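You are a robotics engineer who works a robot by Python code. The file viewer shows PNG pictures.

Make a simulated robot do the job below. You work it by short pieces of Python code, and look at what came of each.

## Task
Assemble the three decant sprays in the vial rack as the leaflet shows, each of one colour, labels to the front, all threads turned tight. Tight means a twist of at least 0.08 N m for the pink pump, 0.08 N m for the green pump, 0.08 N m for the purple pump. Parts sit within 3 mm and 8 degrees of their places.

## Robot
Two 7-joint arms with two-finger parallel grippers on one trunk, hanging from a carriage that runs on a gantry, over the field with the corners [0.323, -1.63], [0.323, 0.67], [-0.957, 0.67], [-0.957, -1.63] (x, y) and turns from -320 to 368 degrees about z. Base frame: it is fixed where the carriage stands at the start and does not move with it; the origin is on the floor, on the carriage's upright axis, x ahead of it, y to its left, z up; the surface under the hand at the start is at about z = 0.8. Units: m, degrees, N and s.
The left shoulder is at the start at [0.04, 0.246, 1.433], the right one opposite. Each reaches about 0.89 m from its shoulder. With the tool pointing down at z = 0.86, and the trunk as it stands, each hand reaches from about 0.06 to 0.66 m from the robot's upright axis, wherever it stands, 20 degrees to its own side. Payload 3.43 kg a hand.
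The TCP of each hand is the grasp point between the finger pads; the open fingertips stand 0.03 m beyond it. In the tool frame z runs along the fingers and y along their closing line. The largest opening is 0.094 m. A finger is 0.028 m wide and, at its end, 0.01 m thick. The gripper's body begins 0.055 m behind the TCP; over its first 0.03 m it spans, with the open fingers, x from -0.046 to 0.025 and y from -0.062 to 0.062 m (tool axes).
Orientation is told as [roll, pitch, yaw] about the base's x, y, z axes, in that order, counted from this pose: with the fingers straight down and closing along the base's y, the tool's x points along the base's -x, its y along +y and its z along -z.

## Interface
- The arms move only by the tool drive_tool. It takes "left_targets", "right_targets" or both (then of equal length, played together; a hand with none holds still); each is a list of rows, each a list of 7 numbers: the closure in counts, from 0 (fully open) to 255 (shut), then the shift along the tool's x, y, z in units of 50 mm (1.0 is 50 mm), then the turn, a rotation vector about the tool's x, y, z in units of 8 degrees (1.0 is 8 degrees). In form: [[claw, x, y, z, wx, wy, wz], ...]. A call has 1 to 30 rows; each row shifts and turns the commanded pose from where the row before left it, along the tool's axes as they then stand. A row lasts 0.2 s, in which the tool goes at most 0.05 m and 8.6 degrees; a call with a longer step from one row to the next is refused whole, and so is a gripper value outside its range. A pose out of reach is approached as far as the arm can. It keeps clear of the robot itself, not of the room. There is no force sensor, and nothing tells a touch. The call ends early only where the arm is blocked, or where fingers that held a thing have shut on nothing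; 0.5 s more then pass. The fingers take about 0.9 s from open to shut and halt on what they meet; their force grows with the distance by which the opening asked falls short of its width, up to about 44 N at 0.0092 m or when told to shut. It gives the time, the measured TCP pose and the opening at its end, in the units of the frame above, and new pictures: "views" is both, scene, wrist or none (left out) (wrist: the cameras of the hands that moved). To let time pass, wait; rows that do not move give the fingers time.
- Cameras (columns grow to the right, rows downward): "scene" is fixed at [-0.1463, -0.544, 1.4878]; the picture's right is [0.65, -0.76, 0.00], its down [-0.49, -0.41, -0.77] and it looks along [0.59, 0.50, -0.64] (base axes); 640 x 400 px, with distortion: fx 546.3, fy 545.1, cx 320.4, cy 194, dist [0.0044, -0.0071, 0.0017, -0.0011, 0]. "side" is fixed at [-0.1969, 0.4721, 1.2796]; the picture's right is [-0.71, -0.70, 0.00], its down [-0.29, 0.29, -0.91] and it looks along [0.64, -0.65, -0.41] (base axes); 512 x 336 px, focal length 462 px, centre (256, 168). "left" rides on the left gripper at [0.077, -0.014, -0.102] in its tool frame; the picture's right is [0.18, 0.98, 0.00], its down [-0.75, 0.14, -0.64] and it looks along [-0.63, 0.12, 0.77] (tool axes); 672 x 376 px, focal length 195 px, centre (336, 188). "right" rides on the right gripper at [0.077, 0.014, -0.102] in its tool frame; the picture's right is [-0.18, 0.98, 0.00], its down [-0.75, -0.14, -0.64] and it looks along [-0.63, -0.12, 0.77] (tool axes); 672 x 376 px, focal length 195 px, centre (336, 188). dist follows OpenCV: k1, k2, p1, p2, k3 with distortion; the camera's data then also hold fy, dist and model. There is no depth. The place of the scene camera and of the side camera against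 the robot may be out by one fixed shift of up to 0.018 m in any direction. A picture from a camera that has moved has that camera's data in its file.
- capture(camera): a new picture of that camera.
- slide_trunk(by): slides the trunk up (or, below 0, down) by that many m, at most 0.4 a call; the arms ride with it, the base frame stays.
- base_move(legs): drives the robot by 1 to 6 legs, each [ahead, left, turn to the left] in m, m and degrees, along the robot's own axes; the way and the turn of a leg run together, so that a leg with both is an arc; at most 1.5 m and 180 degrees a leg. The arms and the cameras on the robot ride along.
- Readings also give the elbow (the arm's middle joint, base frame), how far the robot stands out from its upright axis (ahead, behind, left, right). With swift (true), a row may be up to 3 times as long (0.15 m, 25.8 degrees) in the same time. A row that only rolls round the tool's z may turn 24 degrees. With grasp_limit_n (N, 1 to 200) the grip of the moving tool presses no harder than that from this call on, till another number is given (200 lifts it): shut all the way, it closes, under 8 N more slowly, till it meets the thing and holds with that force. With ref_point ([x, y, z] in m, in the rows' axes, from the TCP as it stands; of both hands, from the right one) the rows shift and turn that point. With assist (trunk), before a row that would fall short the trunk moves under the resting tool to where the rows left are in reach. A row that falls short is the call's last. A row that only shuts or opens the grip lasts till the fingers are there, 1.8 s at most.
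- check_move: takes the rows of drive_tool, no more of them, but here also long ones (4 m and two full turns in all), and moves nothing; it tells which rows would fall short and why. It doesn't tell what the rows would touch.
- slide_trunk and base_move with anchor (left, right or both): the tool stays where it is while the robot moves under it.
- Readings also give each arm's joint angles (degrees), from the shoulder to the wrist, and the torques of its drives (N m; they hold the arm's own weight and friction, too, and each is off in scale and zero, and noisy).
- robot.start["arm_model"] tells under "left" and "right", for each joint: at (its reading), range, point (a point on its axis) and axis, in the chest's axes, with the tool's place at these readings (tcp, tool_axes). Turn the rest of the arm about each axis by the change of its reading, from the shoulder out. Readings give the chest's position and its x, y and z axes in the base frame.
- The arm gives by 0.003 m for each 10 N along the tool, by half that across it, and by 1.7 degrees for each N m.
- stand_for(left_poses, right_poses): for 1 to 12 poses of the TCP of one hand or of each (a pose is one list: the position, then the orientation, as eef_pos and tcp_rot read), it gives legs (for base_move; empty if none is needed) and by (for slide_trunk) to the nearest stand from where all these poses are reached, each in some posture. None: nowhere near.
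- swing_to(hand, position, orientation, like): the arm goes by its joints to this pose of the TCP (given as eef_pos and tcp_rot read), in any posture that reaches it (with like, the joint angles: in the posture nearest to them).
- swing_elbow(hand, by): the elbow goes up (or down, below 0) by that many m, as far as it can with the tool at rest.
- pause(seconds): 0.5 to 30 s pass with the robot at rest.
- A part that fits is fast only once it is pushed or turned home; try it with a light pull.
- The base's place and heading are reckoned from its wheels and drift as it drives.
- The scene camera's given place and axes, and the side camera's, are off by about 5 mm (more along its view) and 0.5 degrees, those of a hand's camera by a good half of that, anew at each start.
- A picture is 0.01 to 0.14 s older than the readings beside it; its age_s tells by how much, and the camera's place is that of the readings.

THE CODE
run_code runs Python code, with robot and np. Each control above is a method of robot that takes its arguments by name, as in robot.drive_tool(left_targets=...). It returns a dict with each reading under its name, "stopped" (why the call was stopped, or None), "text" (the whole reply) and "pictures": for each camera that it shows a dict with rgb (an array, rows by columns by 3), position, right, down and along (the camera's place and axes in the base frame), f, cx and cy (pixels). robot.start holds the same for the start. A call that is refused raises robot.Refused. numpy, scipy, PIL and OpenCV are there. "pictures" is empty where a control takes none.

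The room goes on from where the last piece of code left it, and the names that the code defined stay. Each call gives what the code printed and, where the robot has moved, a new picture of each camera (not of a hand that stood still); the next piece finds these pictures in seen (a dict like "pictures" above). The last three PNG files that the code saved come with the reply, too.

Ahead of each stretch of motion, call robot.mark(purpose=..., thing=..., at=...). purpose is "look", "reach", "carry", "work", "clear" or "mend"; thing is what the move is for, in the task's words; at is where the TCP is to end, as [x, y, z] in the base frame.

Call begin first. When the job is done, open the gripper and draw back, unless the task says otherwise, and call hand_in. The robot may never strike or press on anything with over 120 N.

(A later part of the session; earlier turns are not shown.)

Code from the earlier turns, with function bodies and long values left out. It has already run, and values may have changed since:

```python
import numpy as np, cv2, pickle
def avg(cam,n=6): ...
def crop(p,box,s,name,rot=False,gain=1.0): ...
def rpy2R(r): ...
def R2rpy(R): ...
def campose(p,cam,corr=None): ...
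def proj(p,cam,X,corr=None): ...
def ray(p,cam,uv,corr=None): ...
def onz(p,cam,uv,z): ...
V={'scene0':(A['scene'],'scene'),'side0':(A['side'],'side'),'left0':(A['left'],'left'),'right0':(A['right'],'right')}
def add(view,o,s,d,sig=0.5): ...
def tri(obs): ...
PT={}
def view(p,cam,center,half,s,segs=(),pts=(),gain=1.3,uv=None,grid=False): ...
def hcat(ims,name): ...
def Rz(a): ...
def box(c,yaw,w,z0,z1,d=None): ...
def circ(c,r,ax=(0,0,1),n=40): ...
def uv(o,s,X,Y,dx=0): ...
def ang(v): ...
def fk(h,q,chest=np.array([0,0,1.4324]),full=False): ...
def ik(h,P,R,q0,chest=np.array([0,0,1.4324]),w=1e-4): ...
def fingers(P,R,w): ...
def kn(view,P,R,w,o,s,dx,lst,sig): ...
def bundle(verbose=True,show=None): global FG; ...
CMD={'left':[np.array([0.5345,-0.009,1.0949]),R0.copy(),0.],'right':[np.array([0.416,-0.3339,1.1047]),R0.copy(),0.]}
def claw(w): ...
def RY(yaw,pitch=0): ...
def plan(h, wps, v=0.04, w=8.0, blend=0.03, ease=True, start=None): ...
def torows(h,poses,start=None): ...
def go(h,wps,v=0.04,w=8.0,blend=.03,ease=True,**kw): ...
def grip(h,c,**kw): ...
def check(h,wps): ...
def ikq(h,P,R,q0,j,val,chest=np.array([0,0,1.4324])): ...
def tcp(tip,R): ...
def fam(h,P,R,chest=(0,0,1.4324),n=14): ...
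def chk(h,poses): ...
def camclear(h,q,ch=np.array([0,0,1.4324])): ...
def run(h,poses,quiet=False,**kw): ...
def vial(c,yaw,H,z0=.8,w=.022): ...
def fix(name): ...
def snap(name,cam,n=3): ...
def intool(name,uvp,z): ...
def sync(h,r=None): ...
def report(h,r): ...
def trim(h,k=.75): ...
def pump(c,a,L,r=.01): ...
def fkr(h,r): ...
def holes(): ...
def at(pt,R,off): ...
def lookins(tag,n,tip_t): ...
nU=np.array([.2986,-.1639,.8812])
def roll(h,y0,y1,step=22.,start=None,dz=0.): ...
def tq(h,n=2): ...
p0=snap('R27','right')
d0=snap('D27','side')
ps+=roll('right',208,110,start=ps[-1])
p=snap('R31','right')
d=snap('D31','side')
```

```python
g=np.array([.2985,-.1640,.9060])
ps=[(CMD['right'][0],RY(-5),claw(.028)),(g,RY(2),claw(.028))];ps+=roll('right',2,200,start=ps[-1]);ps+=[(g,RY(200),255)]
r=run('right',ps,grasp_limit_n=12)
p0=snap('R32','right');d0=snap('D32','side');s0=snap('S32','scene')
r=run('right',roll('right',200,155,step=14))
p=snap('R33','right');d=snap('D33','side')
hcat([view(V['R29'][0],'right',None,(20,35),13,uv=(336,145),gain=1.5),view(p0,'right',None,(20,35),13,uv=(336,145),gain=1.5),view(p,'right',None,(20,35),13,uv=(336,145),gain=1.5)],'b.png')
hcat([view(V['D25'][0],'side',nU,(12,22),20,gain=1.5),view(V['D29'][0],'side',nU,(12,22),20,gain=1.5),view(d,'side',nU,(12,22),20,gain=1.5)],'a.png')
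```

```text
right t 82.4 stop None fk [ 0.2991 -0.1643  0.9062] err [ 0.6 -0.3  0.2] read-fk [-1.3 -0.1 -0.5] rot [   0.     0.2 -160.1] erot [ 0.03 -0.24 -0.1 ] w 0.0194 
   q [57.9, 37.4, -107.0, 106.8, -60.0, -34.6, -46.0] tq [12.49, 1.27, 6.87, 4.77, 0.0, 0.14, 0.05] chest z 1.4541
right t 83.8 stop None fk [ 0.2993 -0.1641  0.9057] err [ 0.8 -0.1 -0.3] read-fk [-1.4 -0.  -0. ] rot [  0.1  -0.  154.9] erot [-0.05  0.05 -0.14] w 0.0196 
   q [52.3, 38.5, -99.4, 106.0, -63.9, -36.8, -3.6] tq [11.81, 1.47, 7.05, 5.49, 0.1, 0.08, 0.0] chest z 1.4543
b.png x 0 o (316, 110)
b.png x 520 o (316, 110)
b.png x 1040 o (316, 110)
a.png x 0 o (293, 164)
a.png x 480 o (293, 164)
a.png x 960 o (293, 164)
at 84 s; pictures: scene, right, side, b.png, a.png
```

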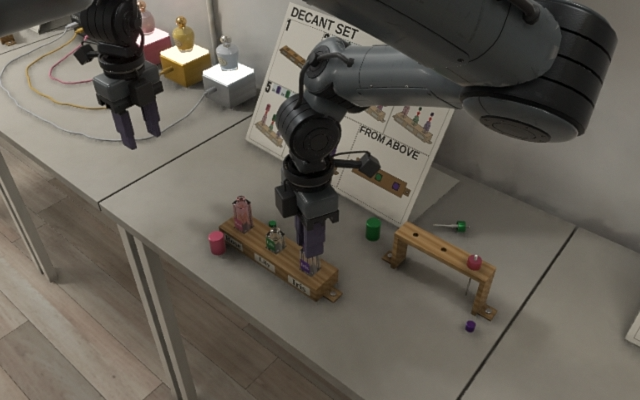

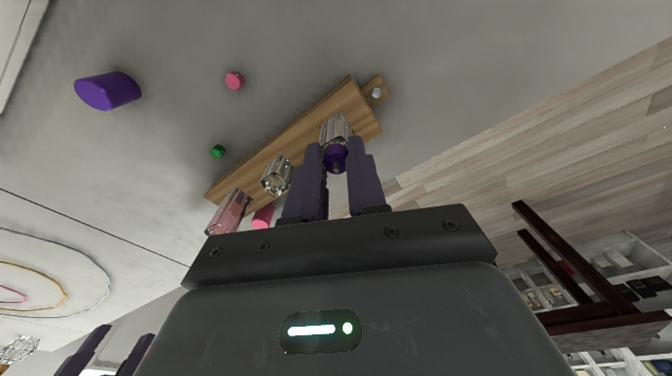

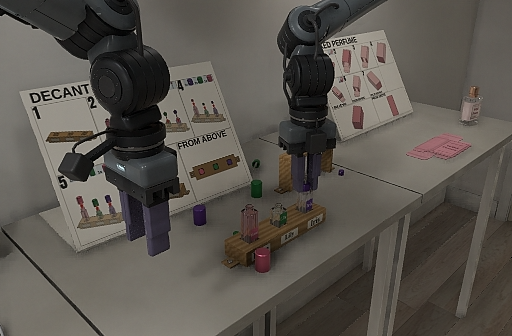

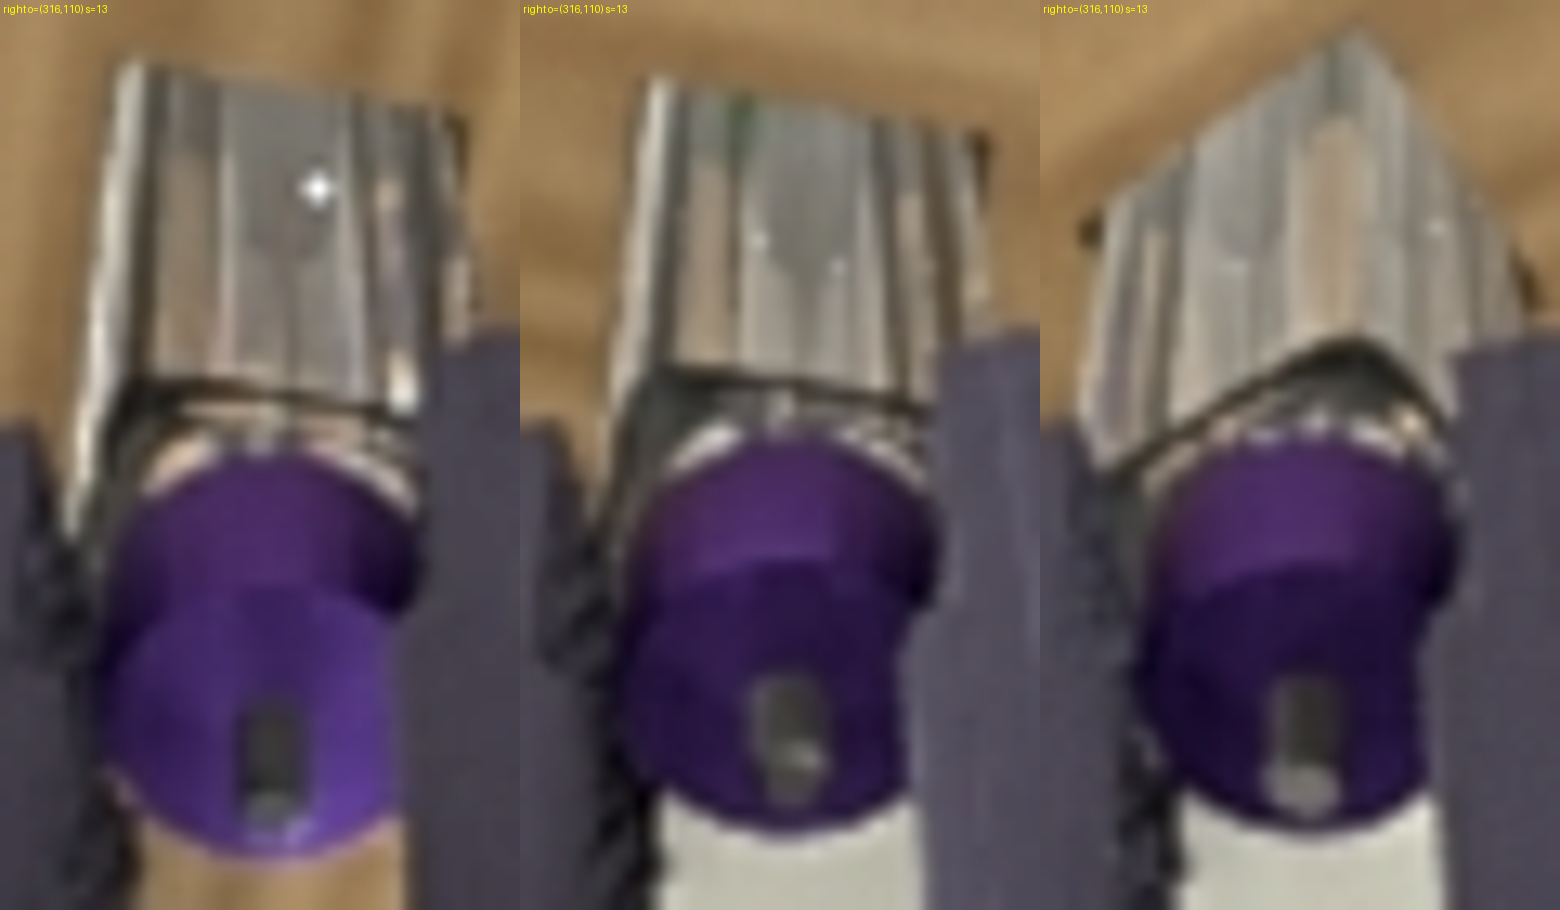

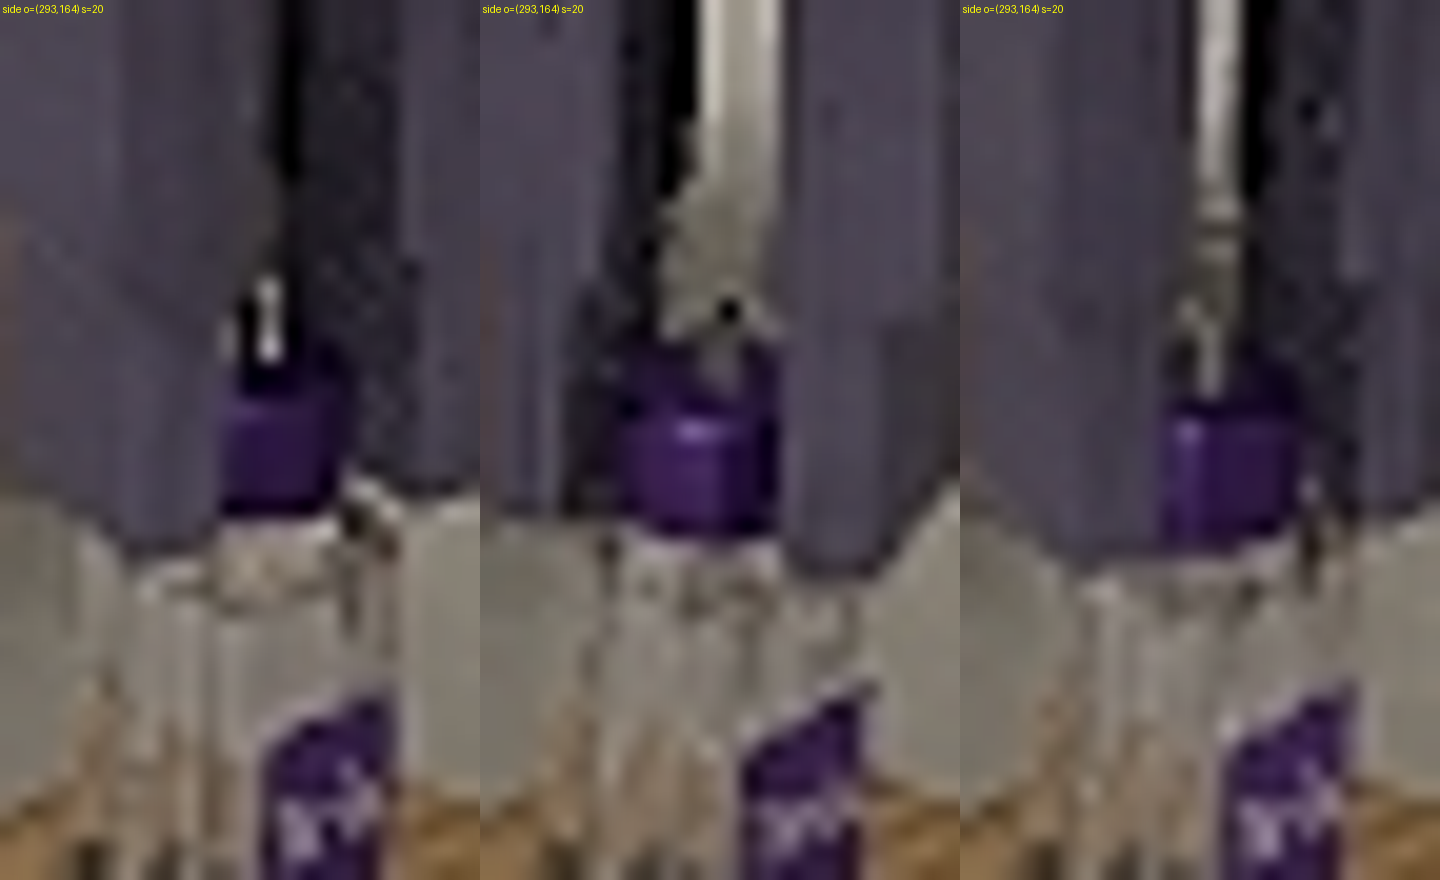

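```python
ps=[(CMD['right'][0]-[.0003,0,.0005],RY(148),255)];ps+=roll('right',148,110,step=14,start=ps[-1])
r=run('right',ps)
p=snap('R34','right');d=snap('D34','side')
hcat([view(V['R29'][0],'right',None,(20,35),13,uv=(336,145),gain=1.5),view(p0,'right',None,(20,35),13,uv=(336,145),gain=1.5),view(p,'right',None,(20,35),13,uv=(336,145),gain=1.5)],'b.png')
hcat([view(V['D27'][0],'side',nU,(12,22),20,gain=1.5),view(V['D29'][0],'side',nU,(12,22),20,gain=1.5),view(d,'side',nU,(12,22),20,gain=1.5)],'a.png')
```

```text
right t 85.1 stop None fk [ 0.2981 -0.1636  0.906 ] err [-0.1  0.4  0.5] read-fk [-0.4 -0.4 -0.5] rot [  0.    0.2 109.8] erot [-0.16 -0.05 -0.18] w 0.0196 
   q [46.8, 39.1, -92.2, 105.7, -67.4, -39.6, 39.3] tq [11.22, 0.52, 6.8, 5.66, 0.04, 0.3, 0.04] chest z 1.4537
b.png x 0 o (316, 110)
b.png x 520 o (316, 110)
b.png x 1040 o (316, 110)
a.png x 0 o (293, 164)
a.png x 480 o (293, 164)
a.png x 960 o (293, 164)
at 85 s; pictures: scene, right, side, b.png, a.png
```

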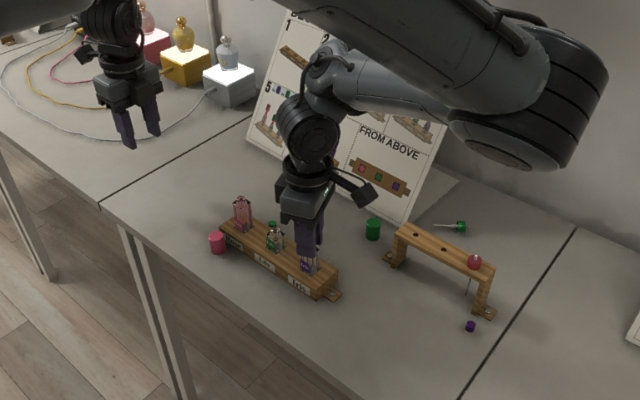

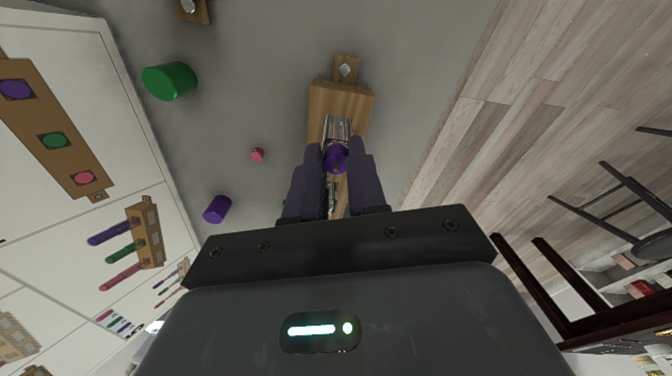

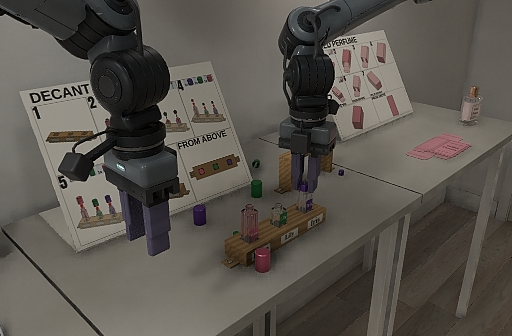

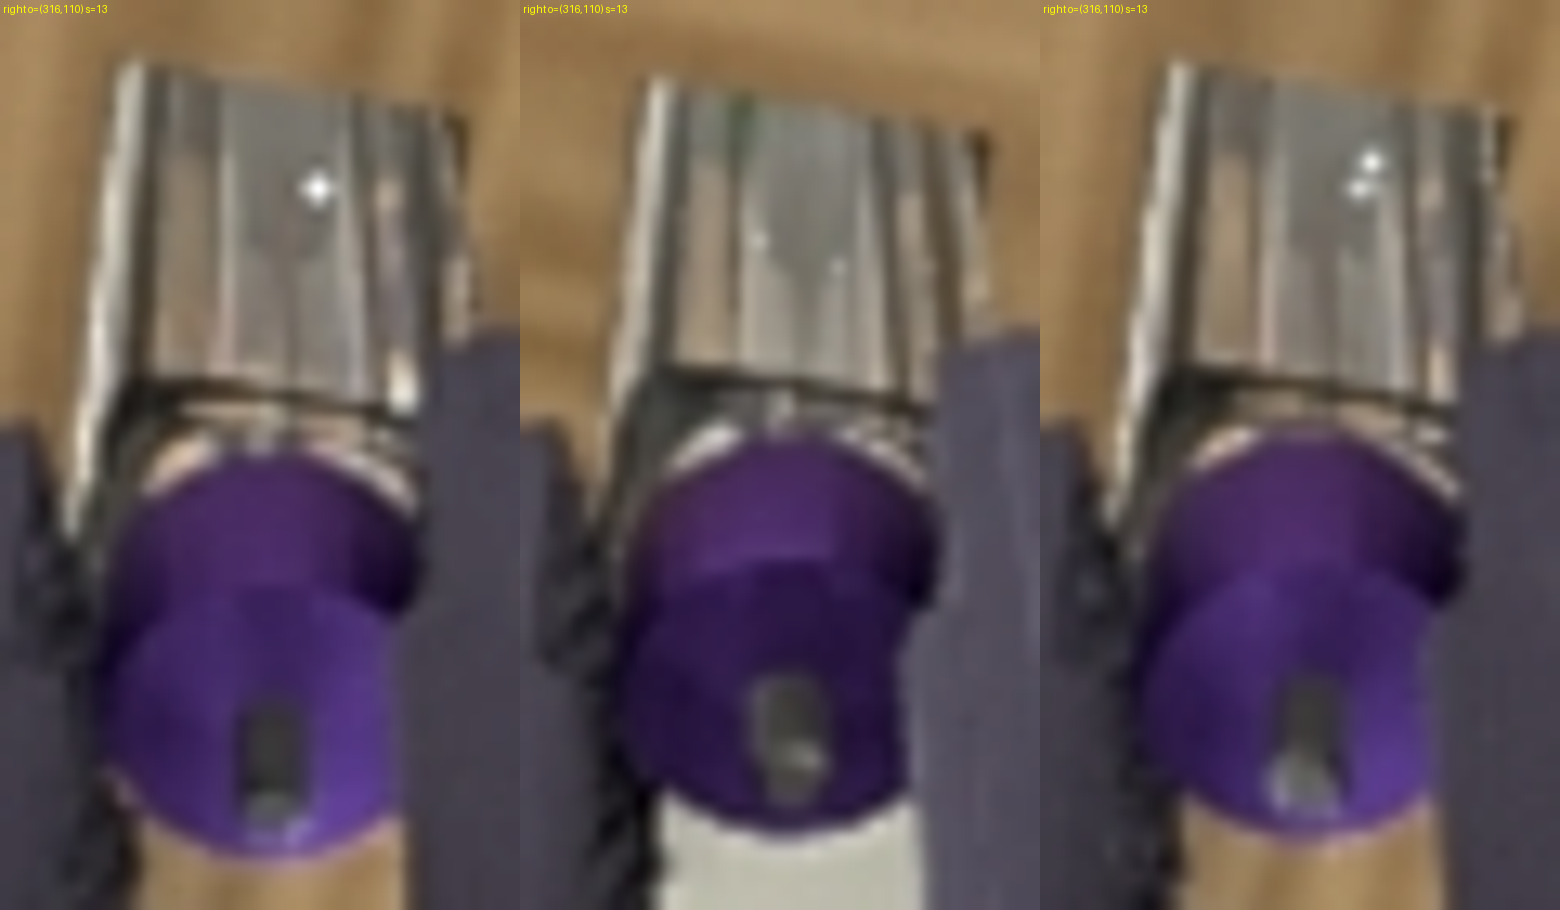

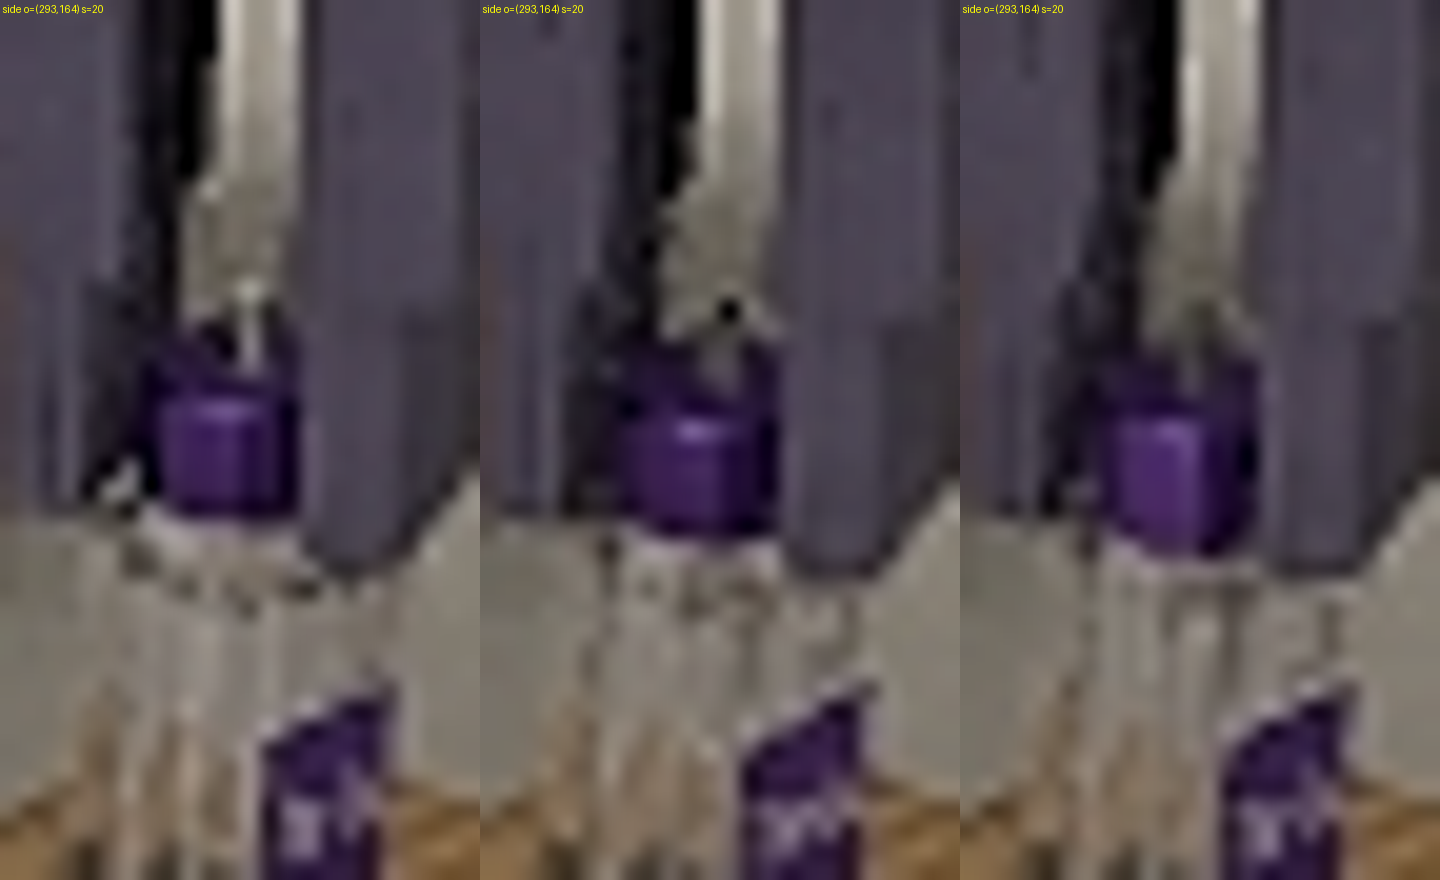

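```python
r=run('right',roll('right',110,55,step=14))
p=snap('R35','right');d=snap('D35','side');s=snap('S35','scene')
hcat([view(V['R30'][0],'right',None,(20,35),13,uv=(336,145),gain=1.5),view(p0,'right',None,(20,35),13,uv=(336,145),gain=1.5),view(p,'right',None,(20,35),13,uv=(336,145),gain=1.5)],'b.png')
```

```text
right t 86.3 stop None fk [ 0.2987 -0.1636  0.9057] err [0.5 0.4 0.2] read-fk [-1.4 -0.5 -0.2] rot [-0.3 -0.  55.2] erot [-0.13 -0.28  0.22] w 0.0195 
   q [40.0, 39.3, -83.2, 105.1, -71.1, -43.0, 90.7] tq [10.85, 1.52, 7.23, 5.72, 0.1, 0.04, 0.14] chest z 1.4545
b.png x 0 o (316, 110)
b.png x 520 o (316, 110)
b.png x 1040 o (316, 110)
at 86 s; pictures: scene, right, side, b.png
```

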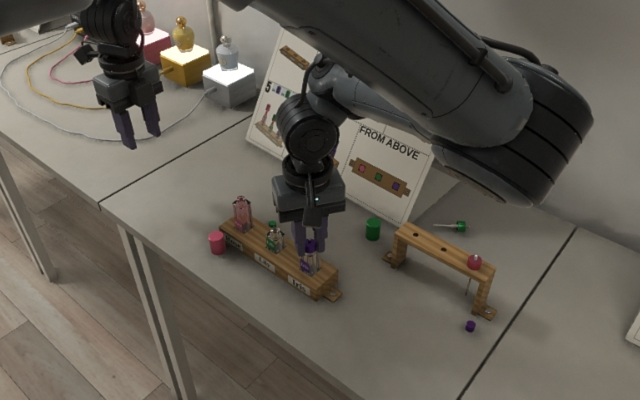

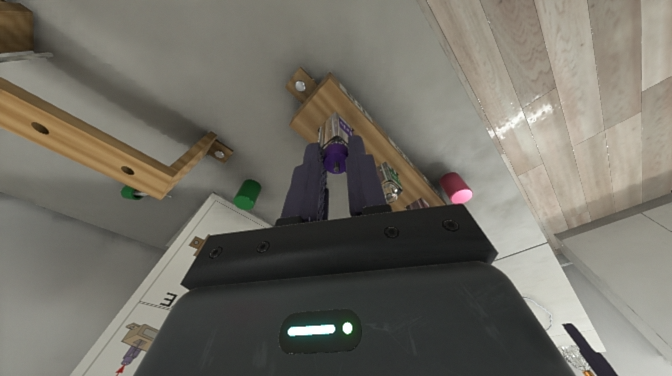

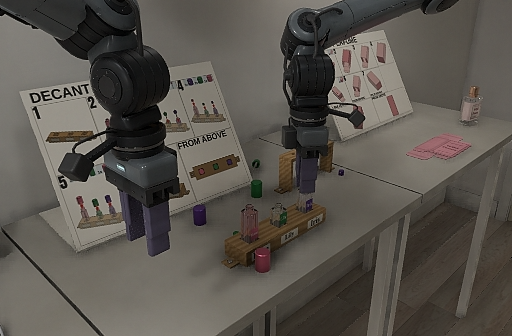

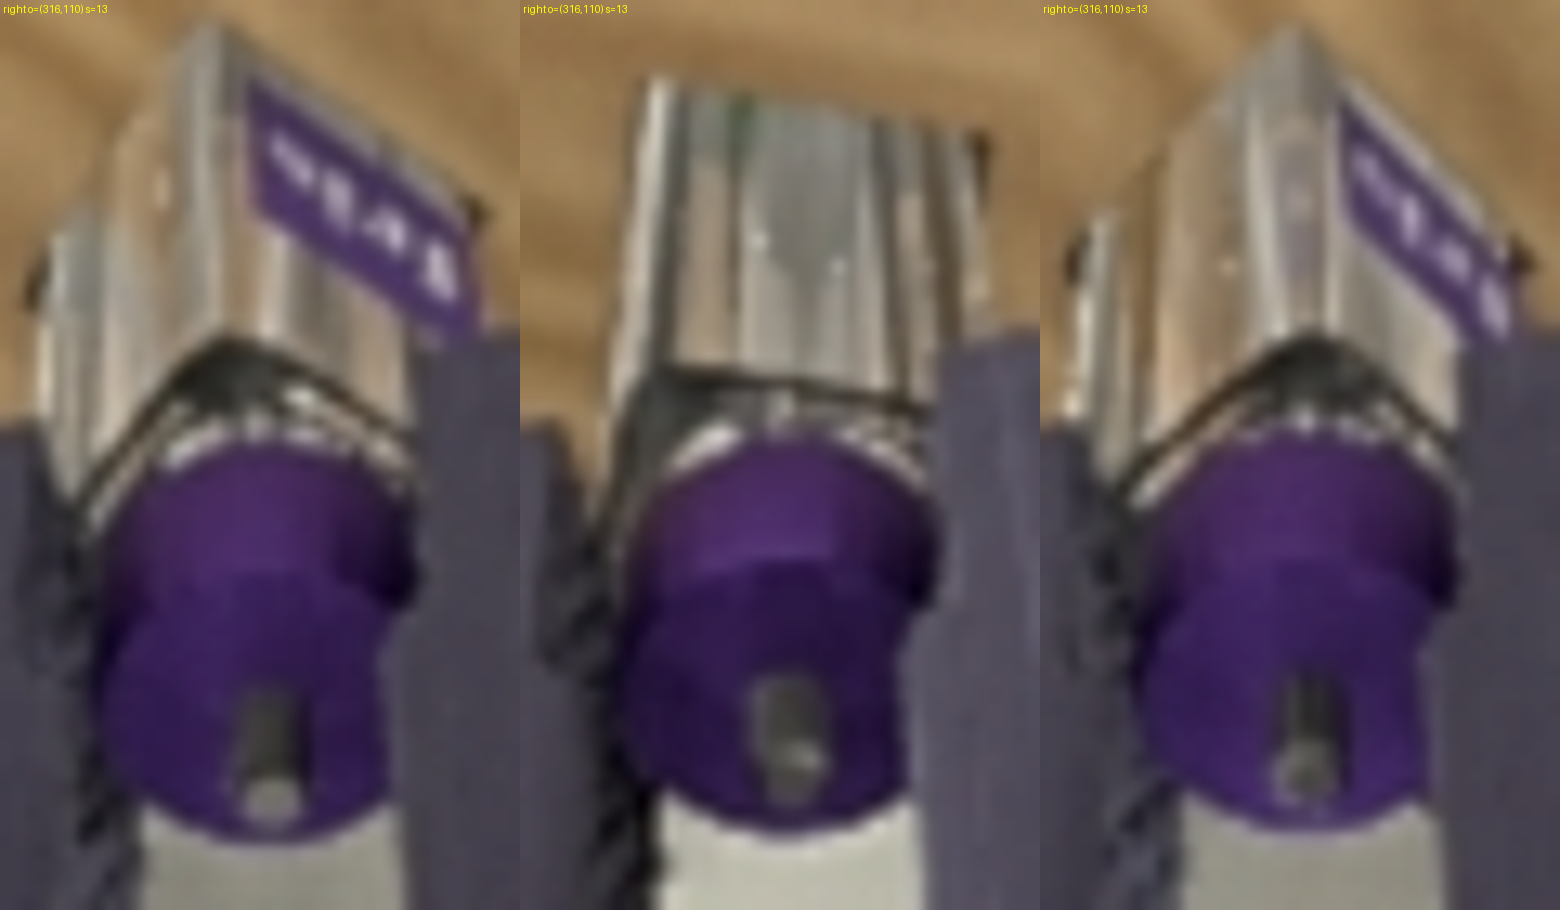

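```python
print(tq('right',2))
r=run('right',[(CMD['right'][0],RY(50),255),(CMD['right'][0],RY(46),255)])
print(tq('right',2))
```

```text
tq7 [0.02, 0.08]
[11.145  1.59   6.9    5.87   0.105  0.175  0.05 ]
right t 88.1 stop None fk [ 0.2981 -0.1637  0.9053] err [-0.1  0.3 -0.2] read-fk [-0.2 -0.2  0.1] rot [ 0.   0.1 46.1] erot [-0.04  0.11  0.12] w 0.0197 
   q [38.7, 39.2, -81.4, 104.8, -72.0, -43.2, 99.2] tq [11.14, 1.59, 6.17, 5.7, -0.06, 0.16, 0.03] chest z 1.4545
tq7 [0.03, 0.03]
[11.1    2.175  6.56   5.76   0.04   0.16   0.03 ]
at 89 s; pictures: scene, right, side
```

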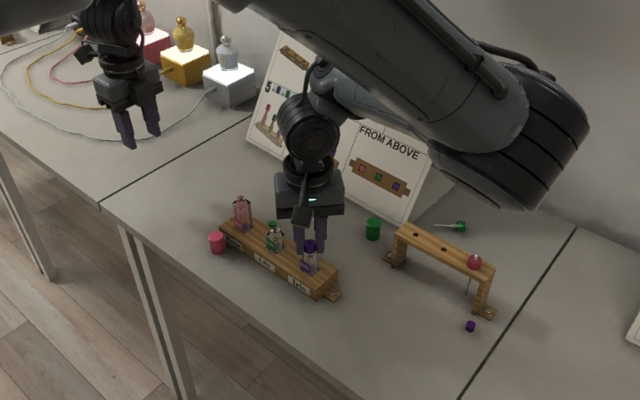

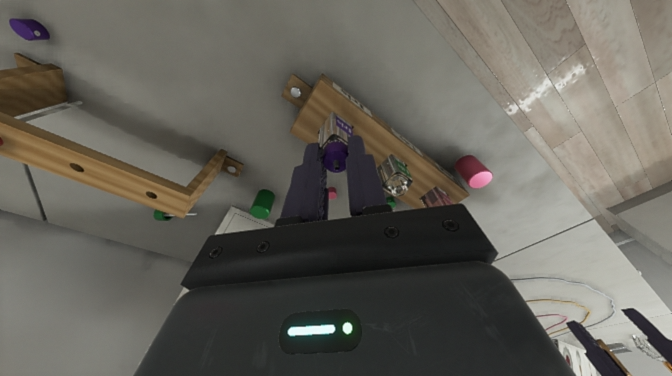

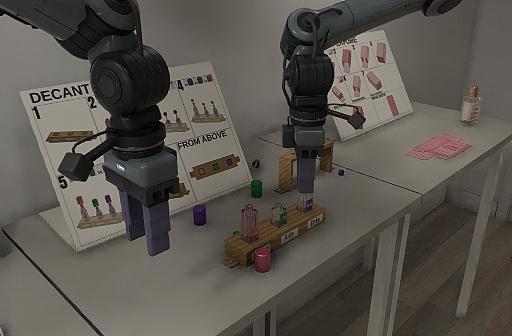

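```python
def creep(h,steps,**kw):
    p,R,c=CMD[h];return run(h,[(p,Rz(-a)@R,c) for a in np.cumsum(steps)],**kw)
r=creep('right',[1,1,.7,.5])
r=creep('right',[.6])
p=snap('R36','right')
hcat([view(V['R30'][0],'right',None,(20,35),13,uv=(336,145),gain=1.5),view(p,'right',None,(20,35),13,uv=(336,145),gain=1.5)],'b.png')
```

```text
right t 90.1 stop None fk [ 0.2986 -0.1641  0.9051] err [ 0.4 -0.1 -0.4] read-fk [1.2 0.9 0.4] rot [-0.2  0.1 43. ] erot [-0.26 -0.08  0.21] w 0.0196 
   q [38.3, 39.1, -80.9, 104.7, -72.3, -43.7, 102.2] tq [9.83, 1.13, 6.39, 6.4, -0.01, 0.39, 0.1] chest z 1.4544
right t 90.6 stop None fk [ 0.2985 -0.1634  0.9052] err [ 0.3  0.6 -0.3] read-fk [ 1.6 -0.1  0.2] rot [ 0.2  0.  42.4] erot [0.11 0.14 0.19] w 0.0196 
   q [38.2, 39.2, -80.7, 104.7, -72.1, -43.3, 102.5] tq [10.12, 2.22, 6.4, 5.66, 0.04, 0.33, 0.0] chest z 1.4545
b.png x 0 o (316, 110)
b.png x 520 o (316, 110)
at 91 s; pictures: scene, right, side, b.png
```

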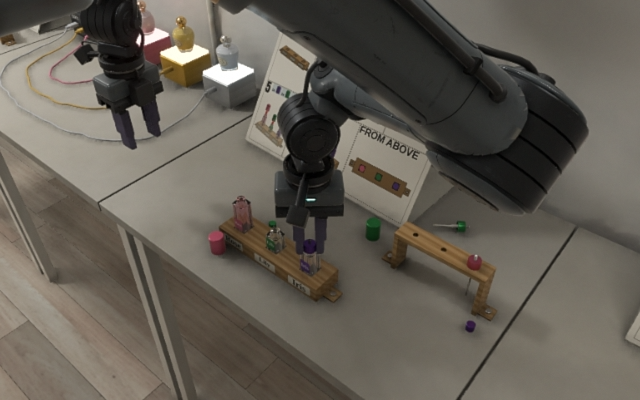

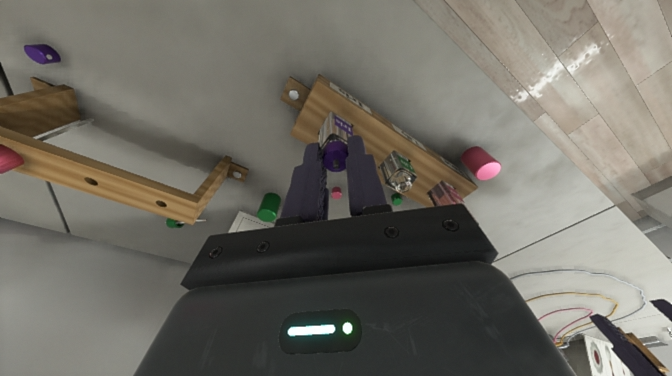

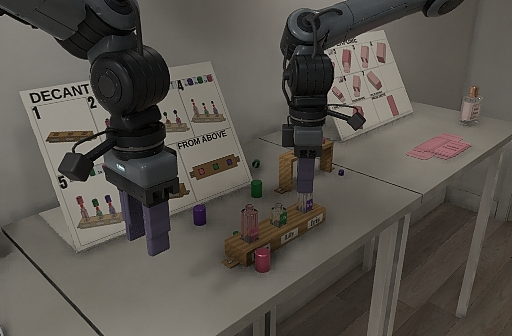

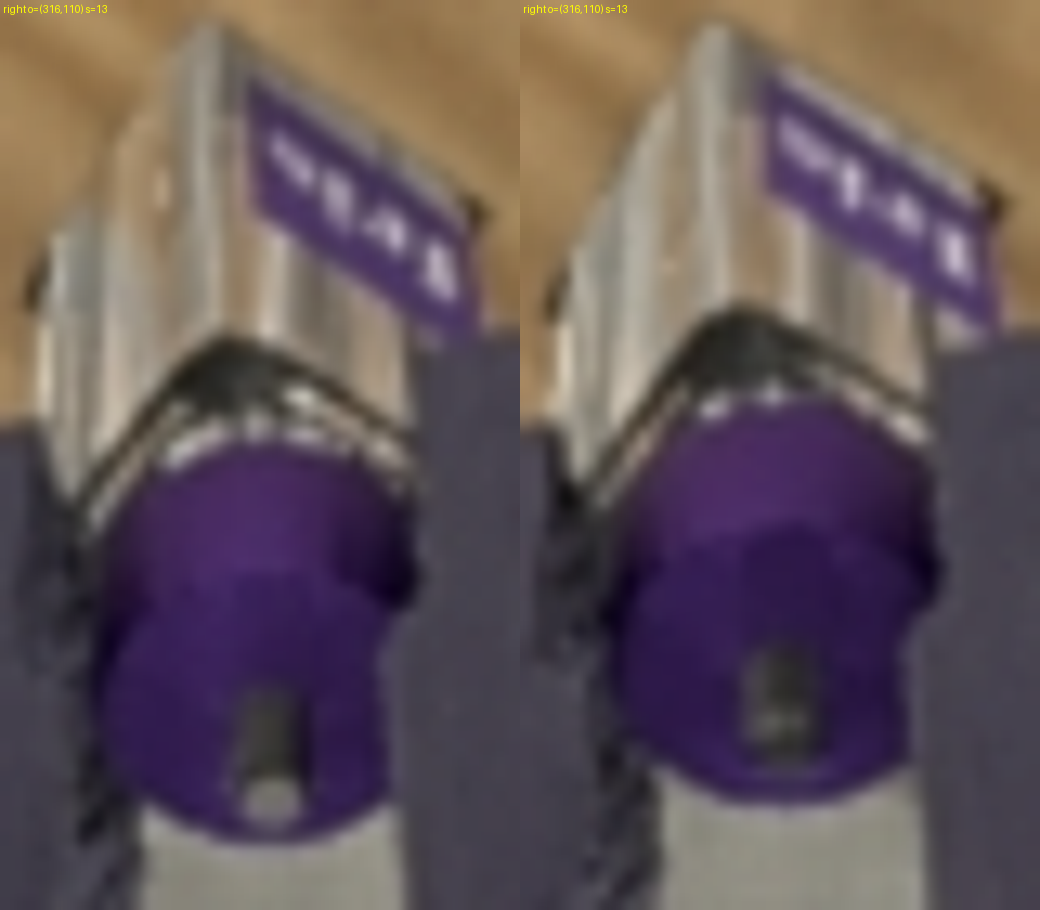

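```python
r=grip('right',255,grasp_limit_n=20)
r=creep('right',[5,5,5])
p=snap('R37','right')
hcat([view(V['R35'][0],'right',None,(20,35),13,uv=(336,145),gain=1.5),view(V['R36'][0],'right',None,(20,35),13,uv=(336,145),gain=1.5),view(p,'right',None,(20,35),13,uv=(336,145),gain=1.5)],'b.png')
print(tq('right',1))
```

```text
right t 91.2 stop None fk [ 0.2988 -0.1631  0.9054] err [ 0.6  0.9 -0.1] read-fk [ 1.1 -0.1  0. ] rot [ 0.   0.  42.4] erot [0.01 0.01 0.22] w 0.0195 
   q [38.2, 39.1, -80.7, 104.7, -72.2, -43.5, 102.6] tq [10.39, 0.92, 6.27, 6.68, 0.07, 0.45, 0.07] chest z 1.4544
right t 92.4 stop None fk [ 0.2984 -0.1637  0.905 ] err [ 0.2  0.3 -0.5] read-fk [ 1.4 -0.   0.4] rot [ 0.1 -0.1 27.4] erot [ 0.09 -0.02  0.21] w 0.0194 
   q [36.1, 39.1, -78.0, 104.6, -73.1, -44.5, 116.5] tq [10.23, 1.25, 6.08, 6.92, 0.12, 0.61, 0.18] chest z 1.4545
b.png x 0 o (316, 110)
b.png x 520 o (316, 110)
b.png x 1040 o (316, 110)
tq7 [0.13]
[9.82 0.69 5.99 6.93 0.22 0.65 0.13]
at 93 s; pictures: scene, right, side, b.png
```

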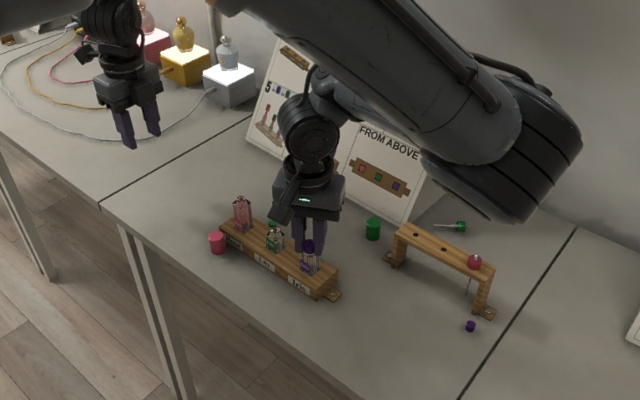

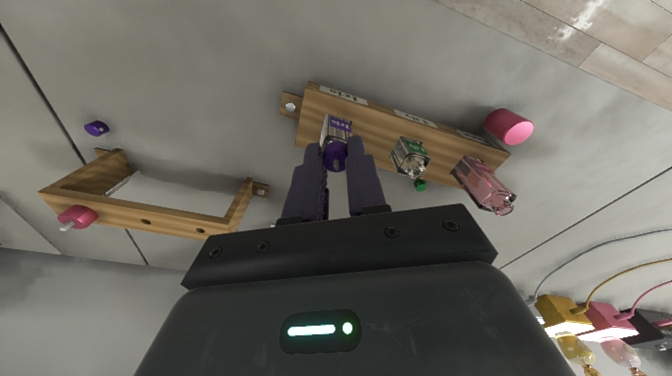

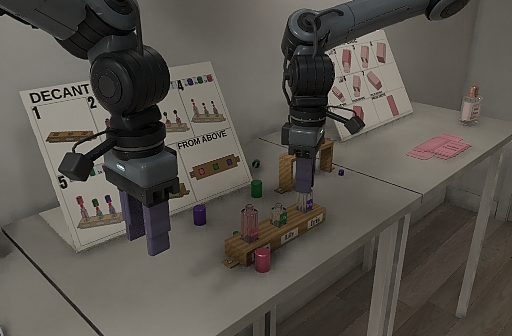

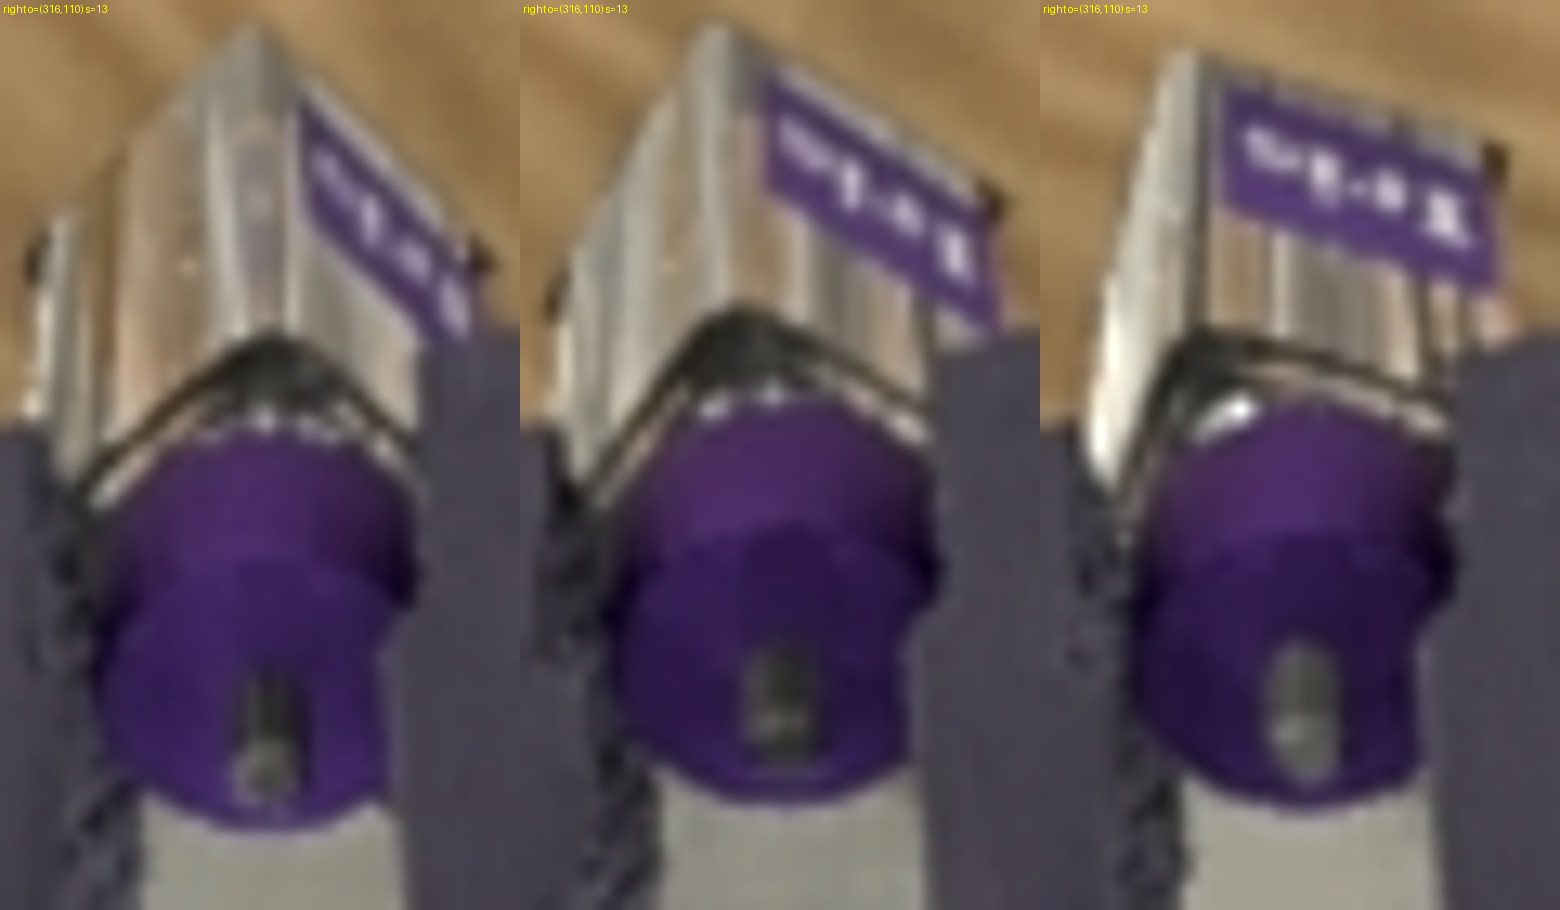

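```python
r=creep('right',[4,4])
print(tq('right',1))
sp=PT['stemP'];print(sp,PT['tipP'])
for yp,yi in((180,270),(200,290),(230,310)):
    print(yp,yi,end=' ')
    check('right',[([.2985,-.164,.96],None,claw(.035)),([.36,-.27,.96],RY(yp/2),None),([sp[0],sp[1],.95],RY(yp),None),([sp[0],sp[1],.912],RY(yp),None),([sp[0],sp[1],1.0],RY(yp),None),([.2986,-.0148,1.012],RY(yi),None),([.2986,-.0148,.92],RY(yi),None),(None,RY(yi-120),None),(None,RY(yi-240),None),(None,RY(30),None),(None,RY(10),None),(None,RY(-5),None)])
```

```text
right t 93.7 stop None fk [ 0.2986 -0.164   0.9052] err [ 0.4 -0.  -0.3] read-fk [0.9 0.4 0.2] rot [-0.3 -0.3 19.2] erot [-0.22 -0.35  0.  ] w 0.0194 
   q [35.0, 38.9, -76.6, 104.6, -73.9, -45.6, 124.5] tq [9.33, 0.71, 6.25, 6.54, 0.1, 0.59, 0.2] chest z 1.4545
tq7 [0.13]
[9.42 1.17 6.26 6.62 0.   0.34 0.13]
[ 0.4228 -0.3744  0.9002] [ 0.4224 -0.3756  0.8104]
180 270 every row is in reach
200 290 every row is in reach
230 310 every row is in reach
at 94 s; pictures: scene, right, side
```

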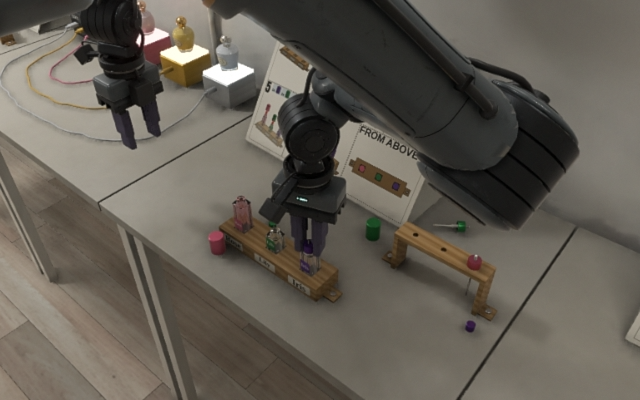

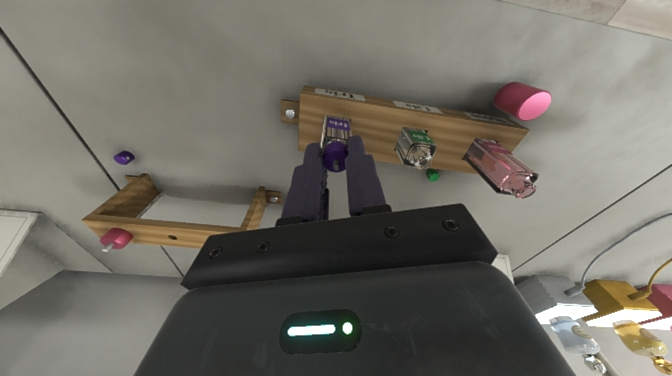

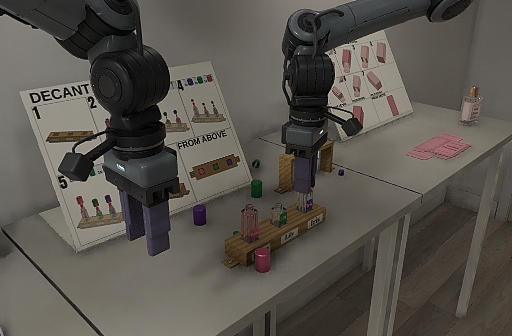

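```python
robot.mark(purpose='clear',thing='purple pump',at=[.2985,-.164,.955])
r=run('right',[(CMD['right'][0],CMD['right'][1],claw(.034))],quiet=True)
pc=np.array([.4227,-.3746,0.])
robot.mark(purpose='reach',thing='pink pump',at=[.4227,-.3746,.9125])
r=go('right',[([.2985,-.164,.957],RY(32),None),(pc+[0,0,.955],RY(150),None),(pc+[0,0,.93],RY(160),None)],w=8.4,blend=.02)
p=snap('R40','right');s=snap('S40','scene');d=snap('D40','side')
P,R=fkr('right',r)
sg=[circ(pc+[0,0,.8925],.01),circ(pc+[0,0,.9003],.002),circ(pc+[0,0,.88],.01)]
hcat([view(p,'right',pc+[0,0,.89],(30,30),14,sg+fingers(P,R,r['right_gripper_width']),gain=1.3)],'b.png')
hcat([view(V['S16'][0],'scene',nU-[0,0,.02],(14,26),14,gain=1.5),view(s,'scene',nU-[0,0,.02],(14,26),14,gain=1.5),view(V['D16'][0],'side',nU-[0,0,.02],(12,24),15,gain=1.5),view(d,'side',nU-[0,0,.02],(12,24),15,gain=1.5)],'a.png')
```

```text
right t 98.9 stop None fk [ 0.423  -0.3734  0.9305] err [0.3 1.2 0.5] read-fk [ 0.3 -1.1 -0.5] rot [  0.2   0.1 160. ] erot [-0.24 -0.03  0.05] w 0.0342 
   q [66.5, 55.8, -104.9, 88.8, -55.2, -12.5, -39.1] tq [13.4, 4.38, 7.92, 1.7, 0.08, 0.06, 0.09] chest z 1.4546
b.png x 0 o (308, 119)
a.png x 0 o (296, 228)
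a.png x 392 o (296, 228)
a.png x 784 o (293, 171)
a.png x 1144 o (293, 171)
at 99 s; pictures: scene, right, side, b.png, a.png
```

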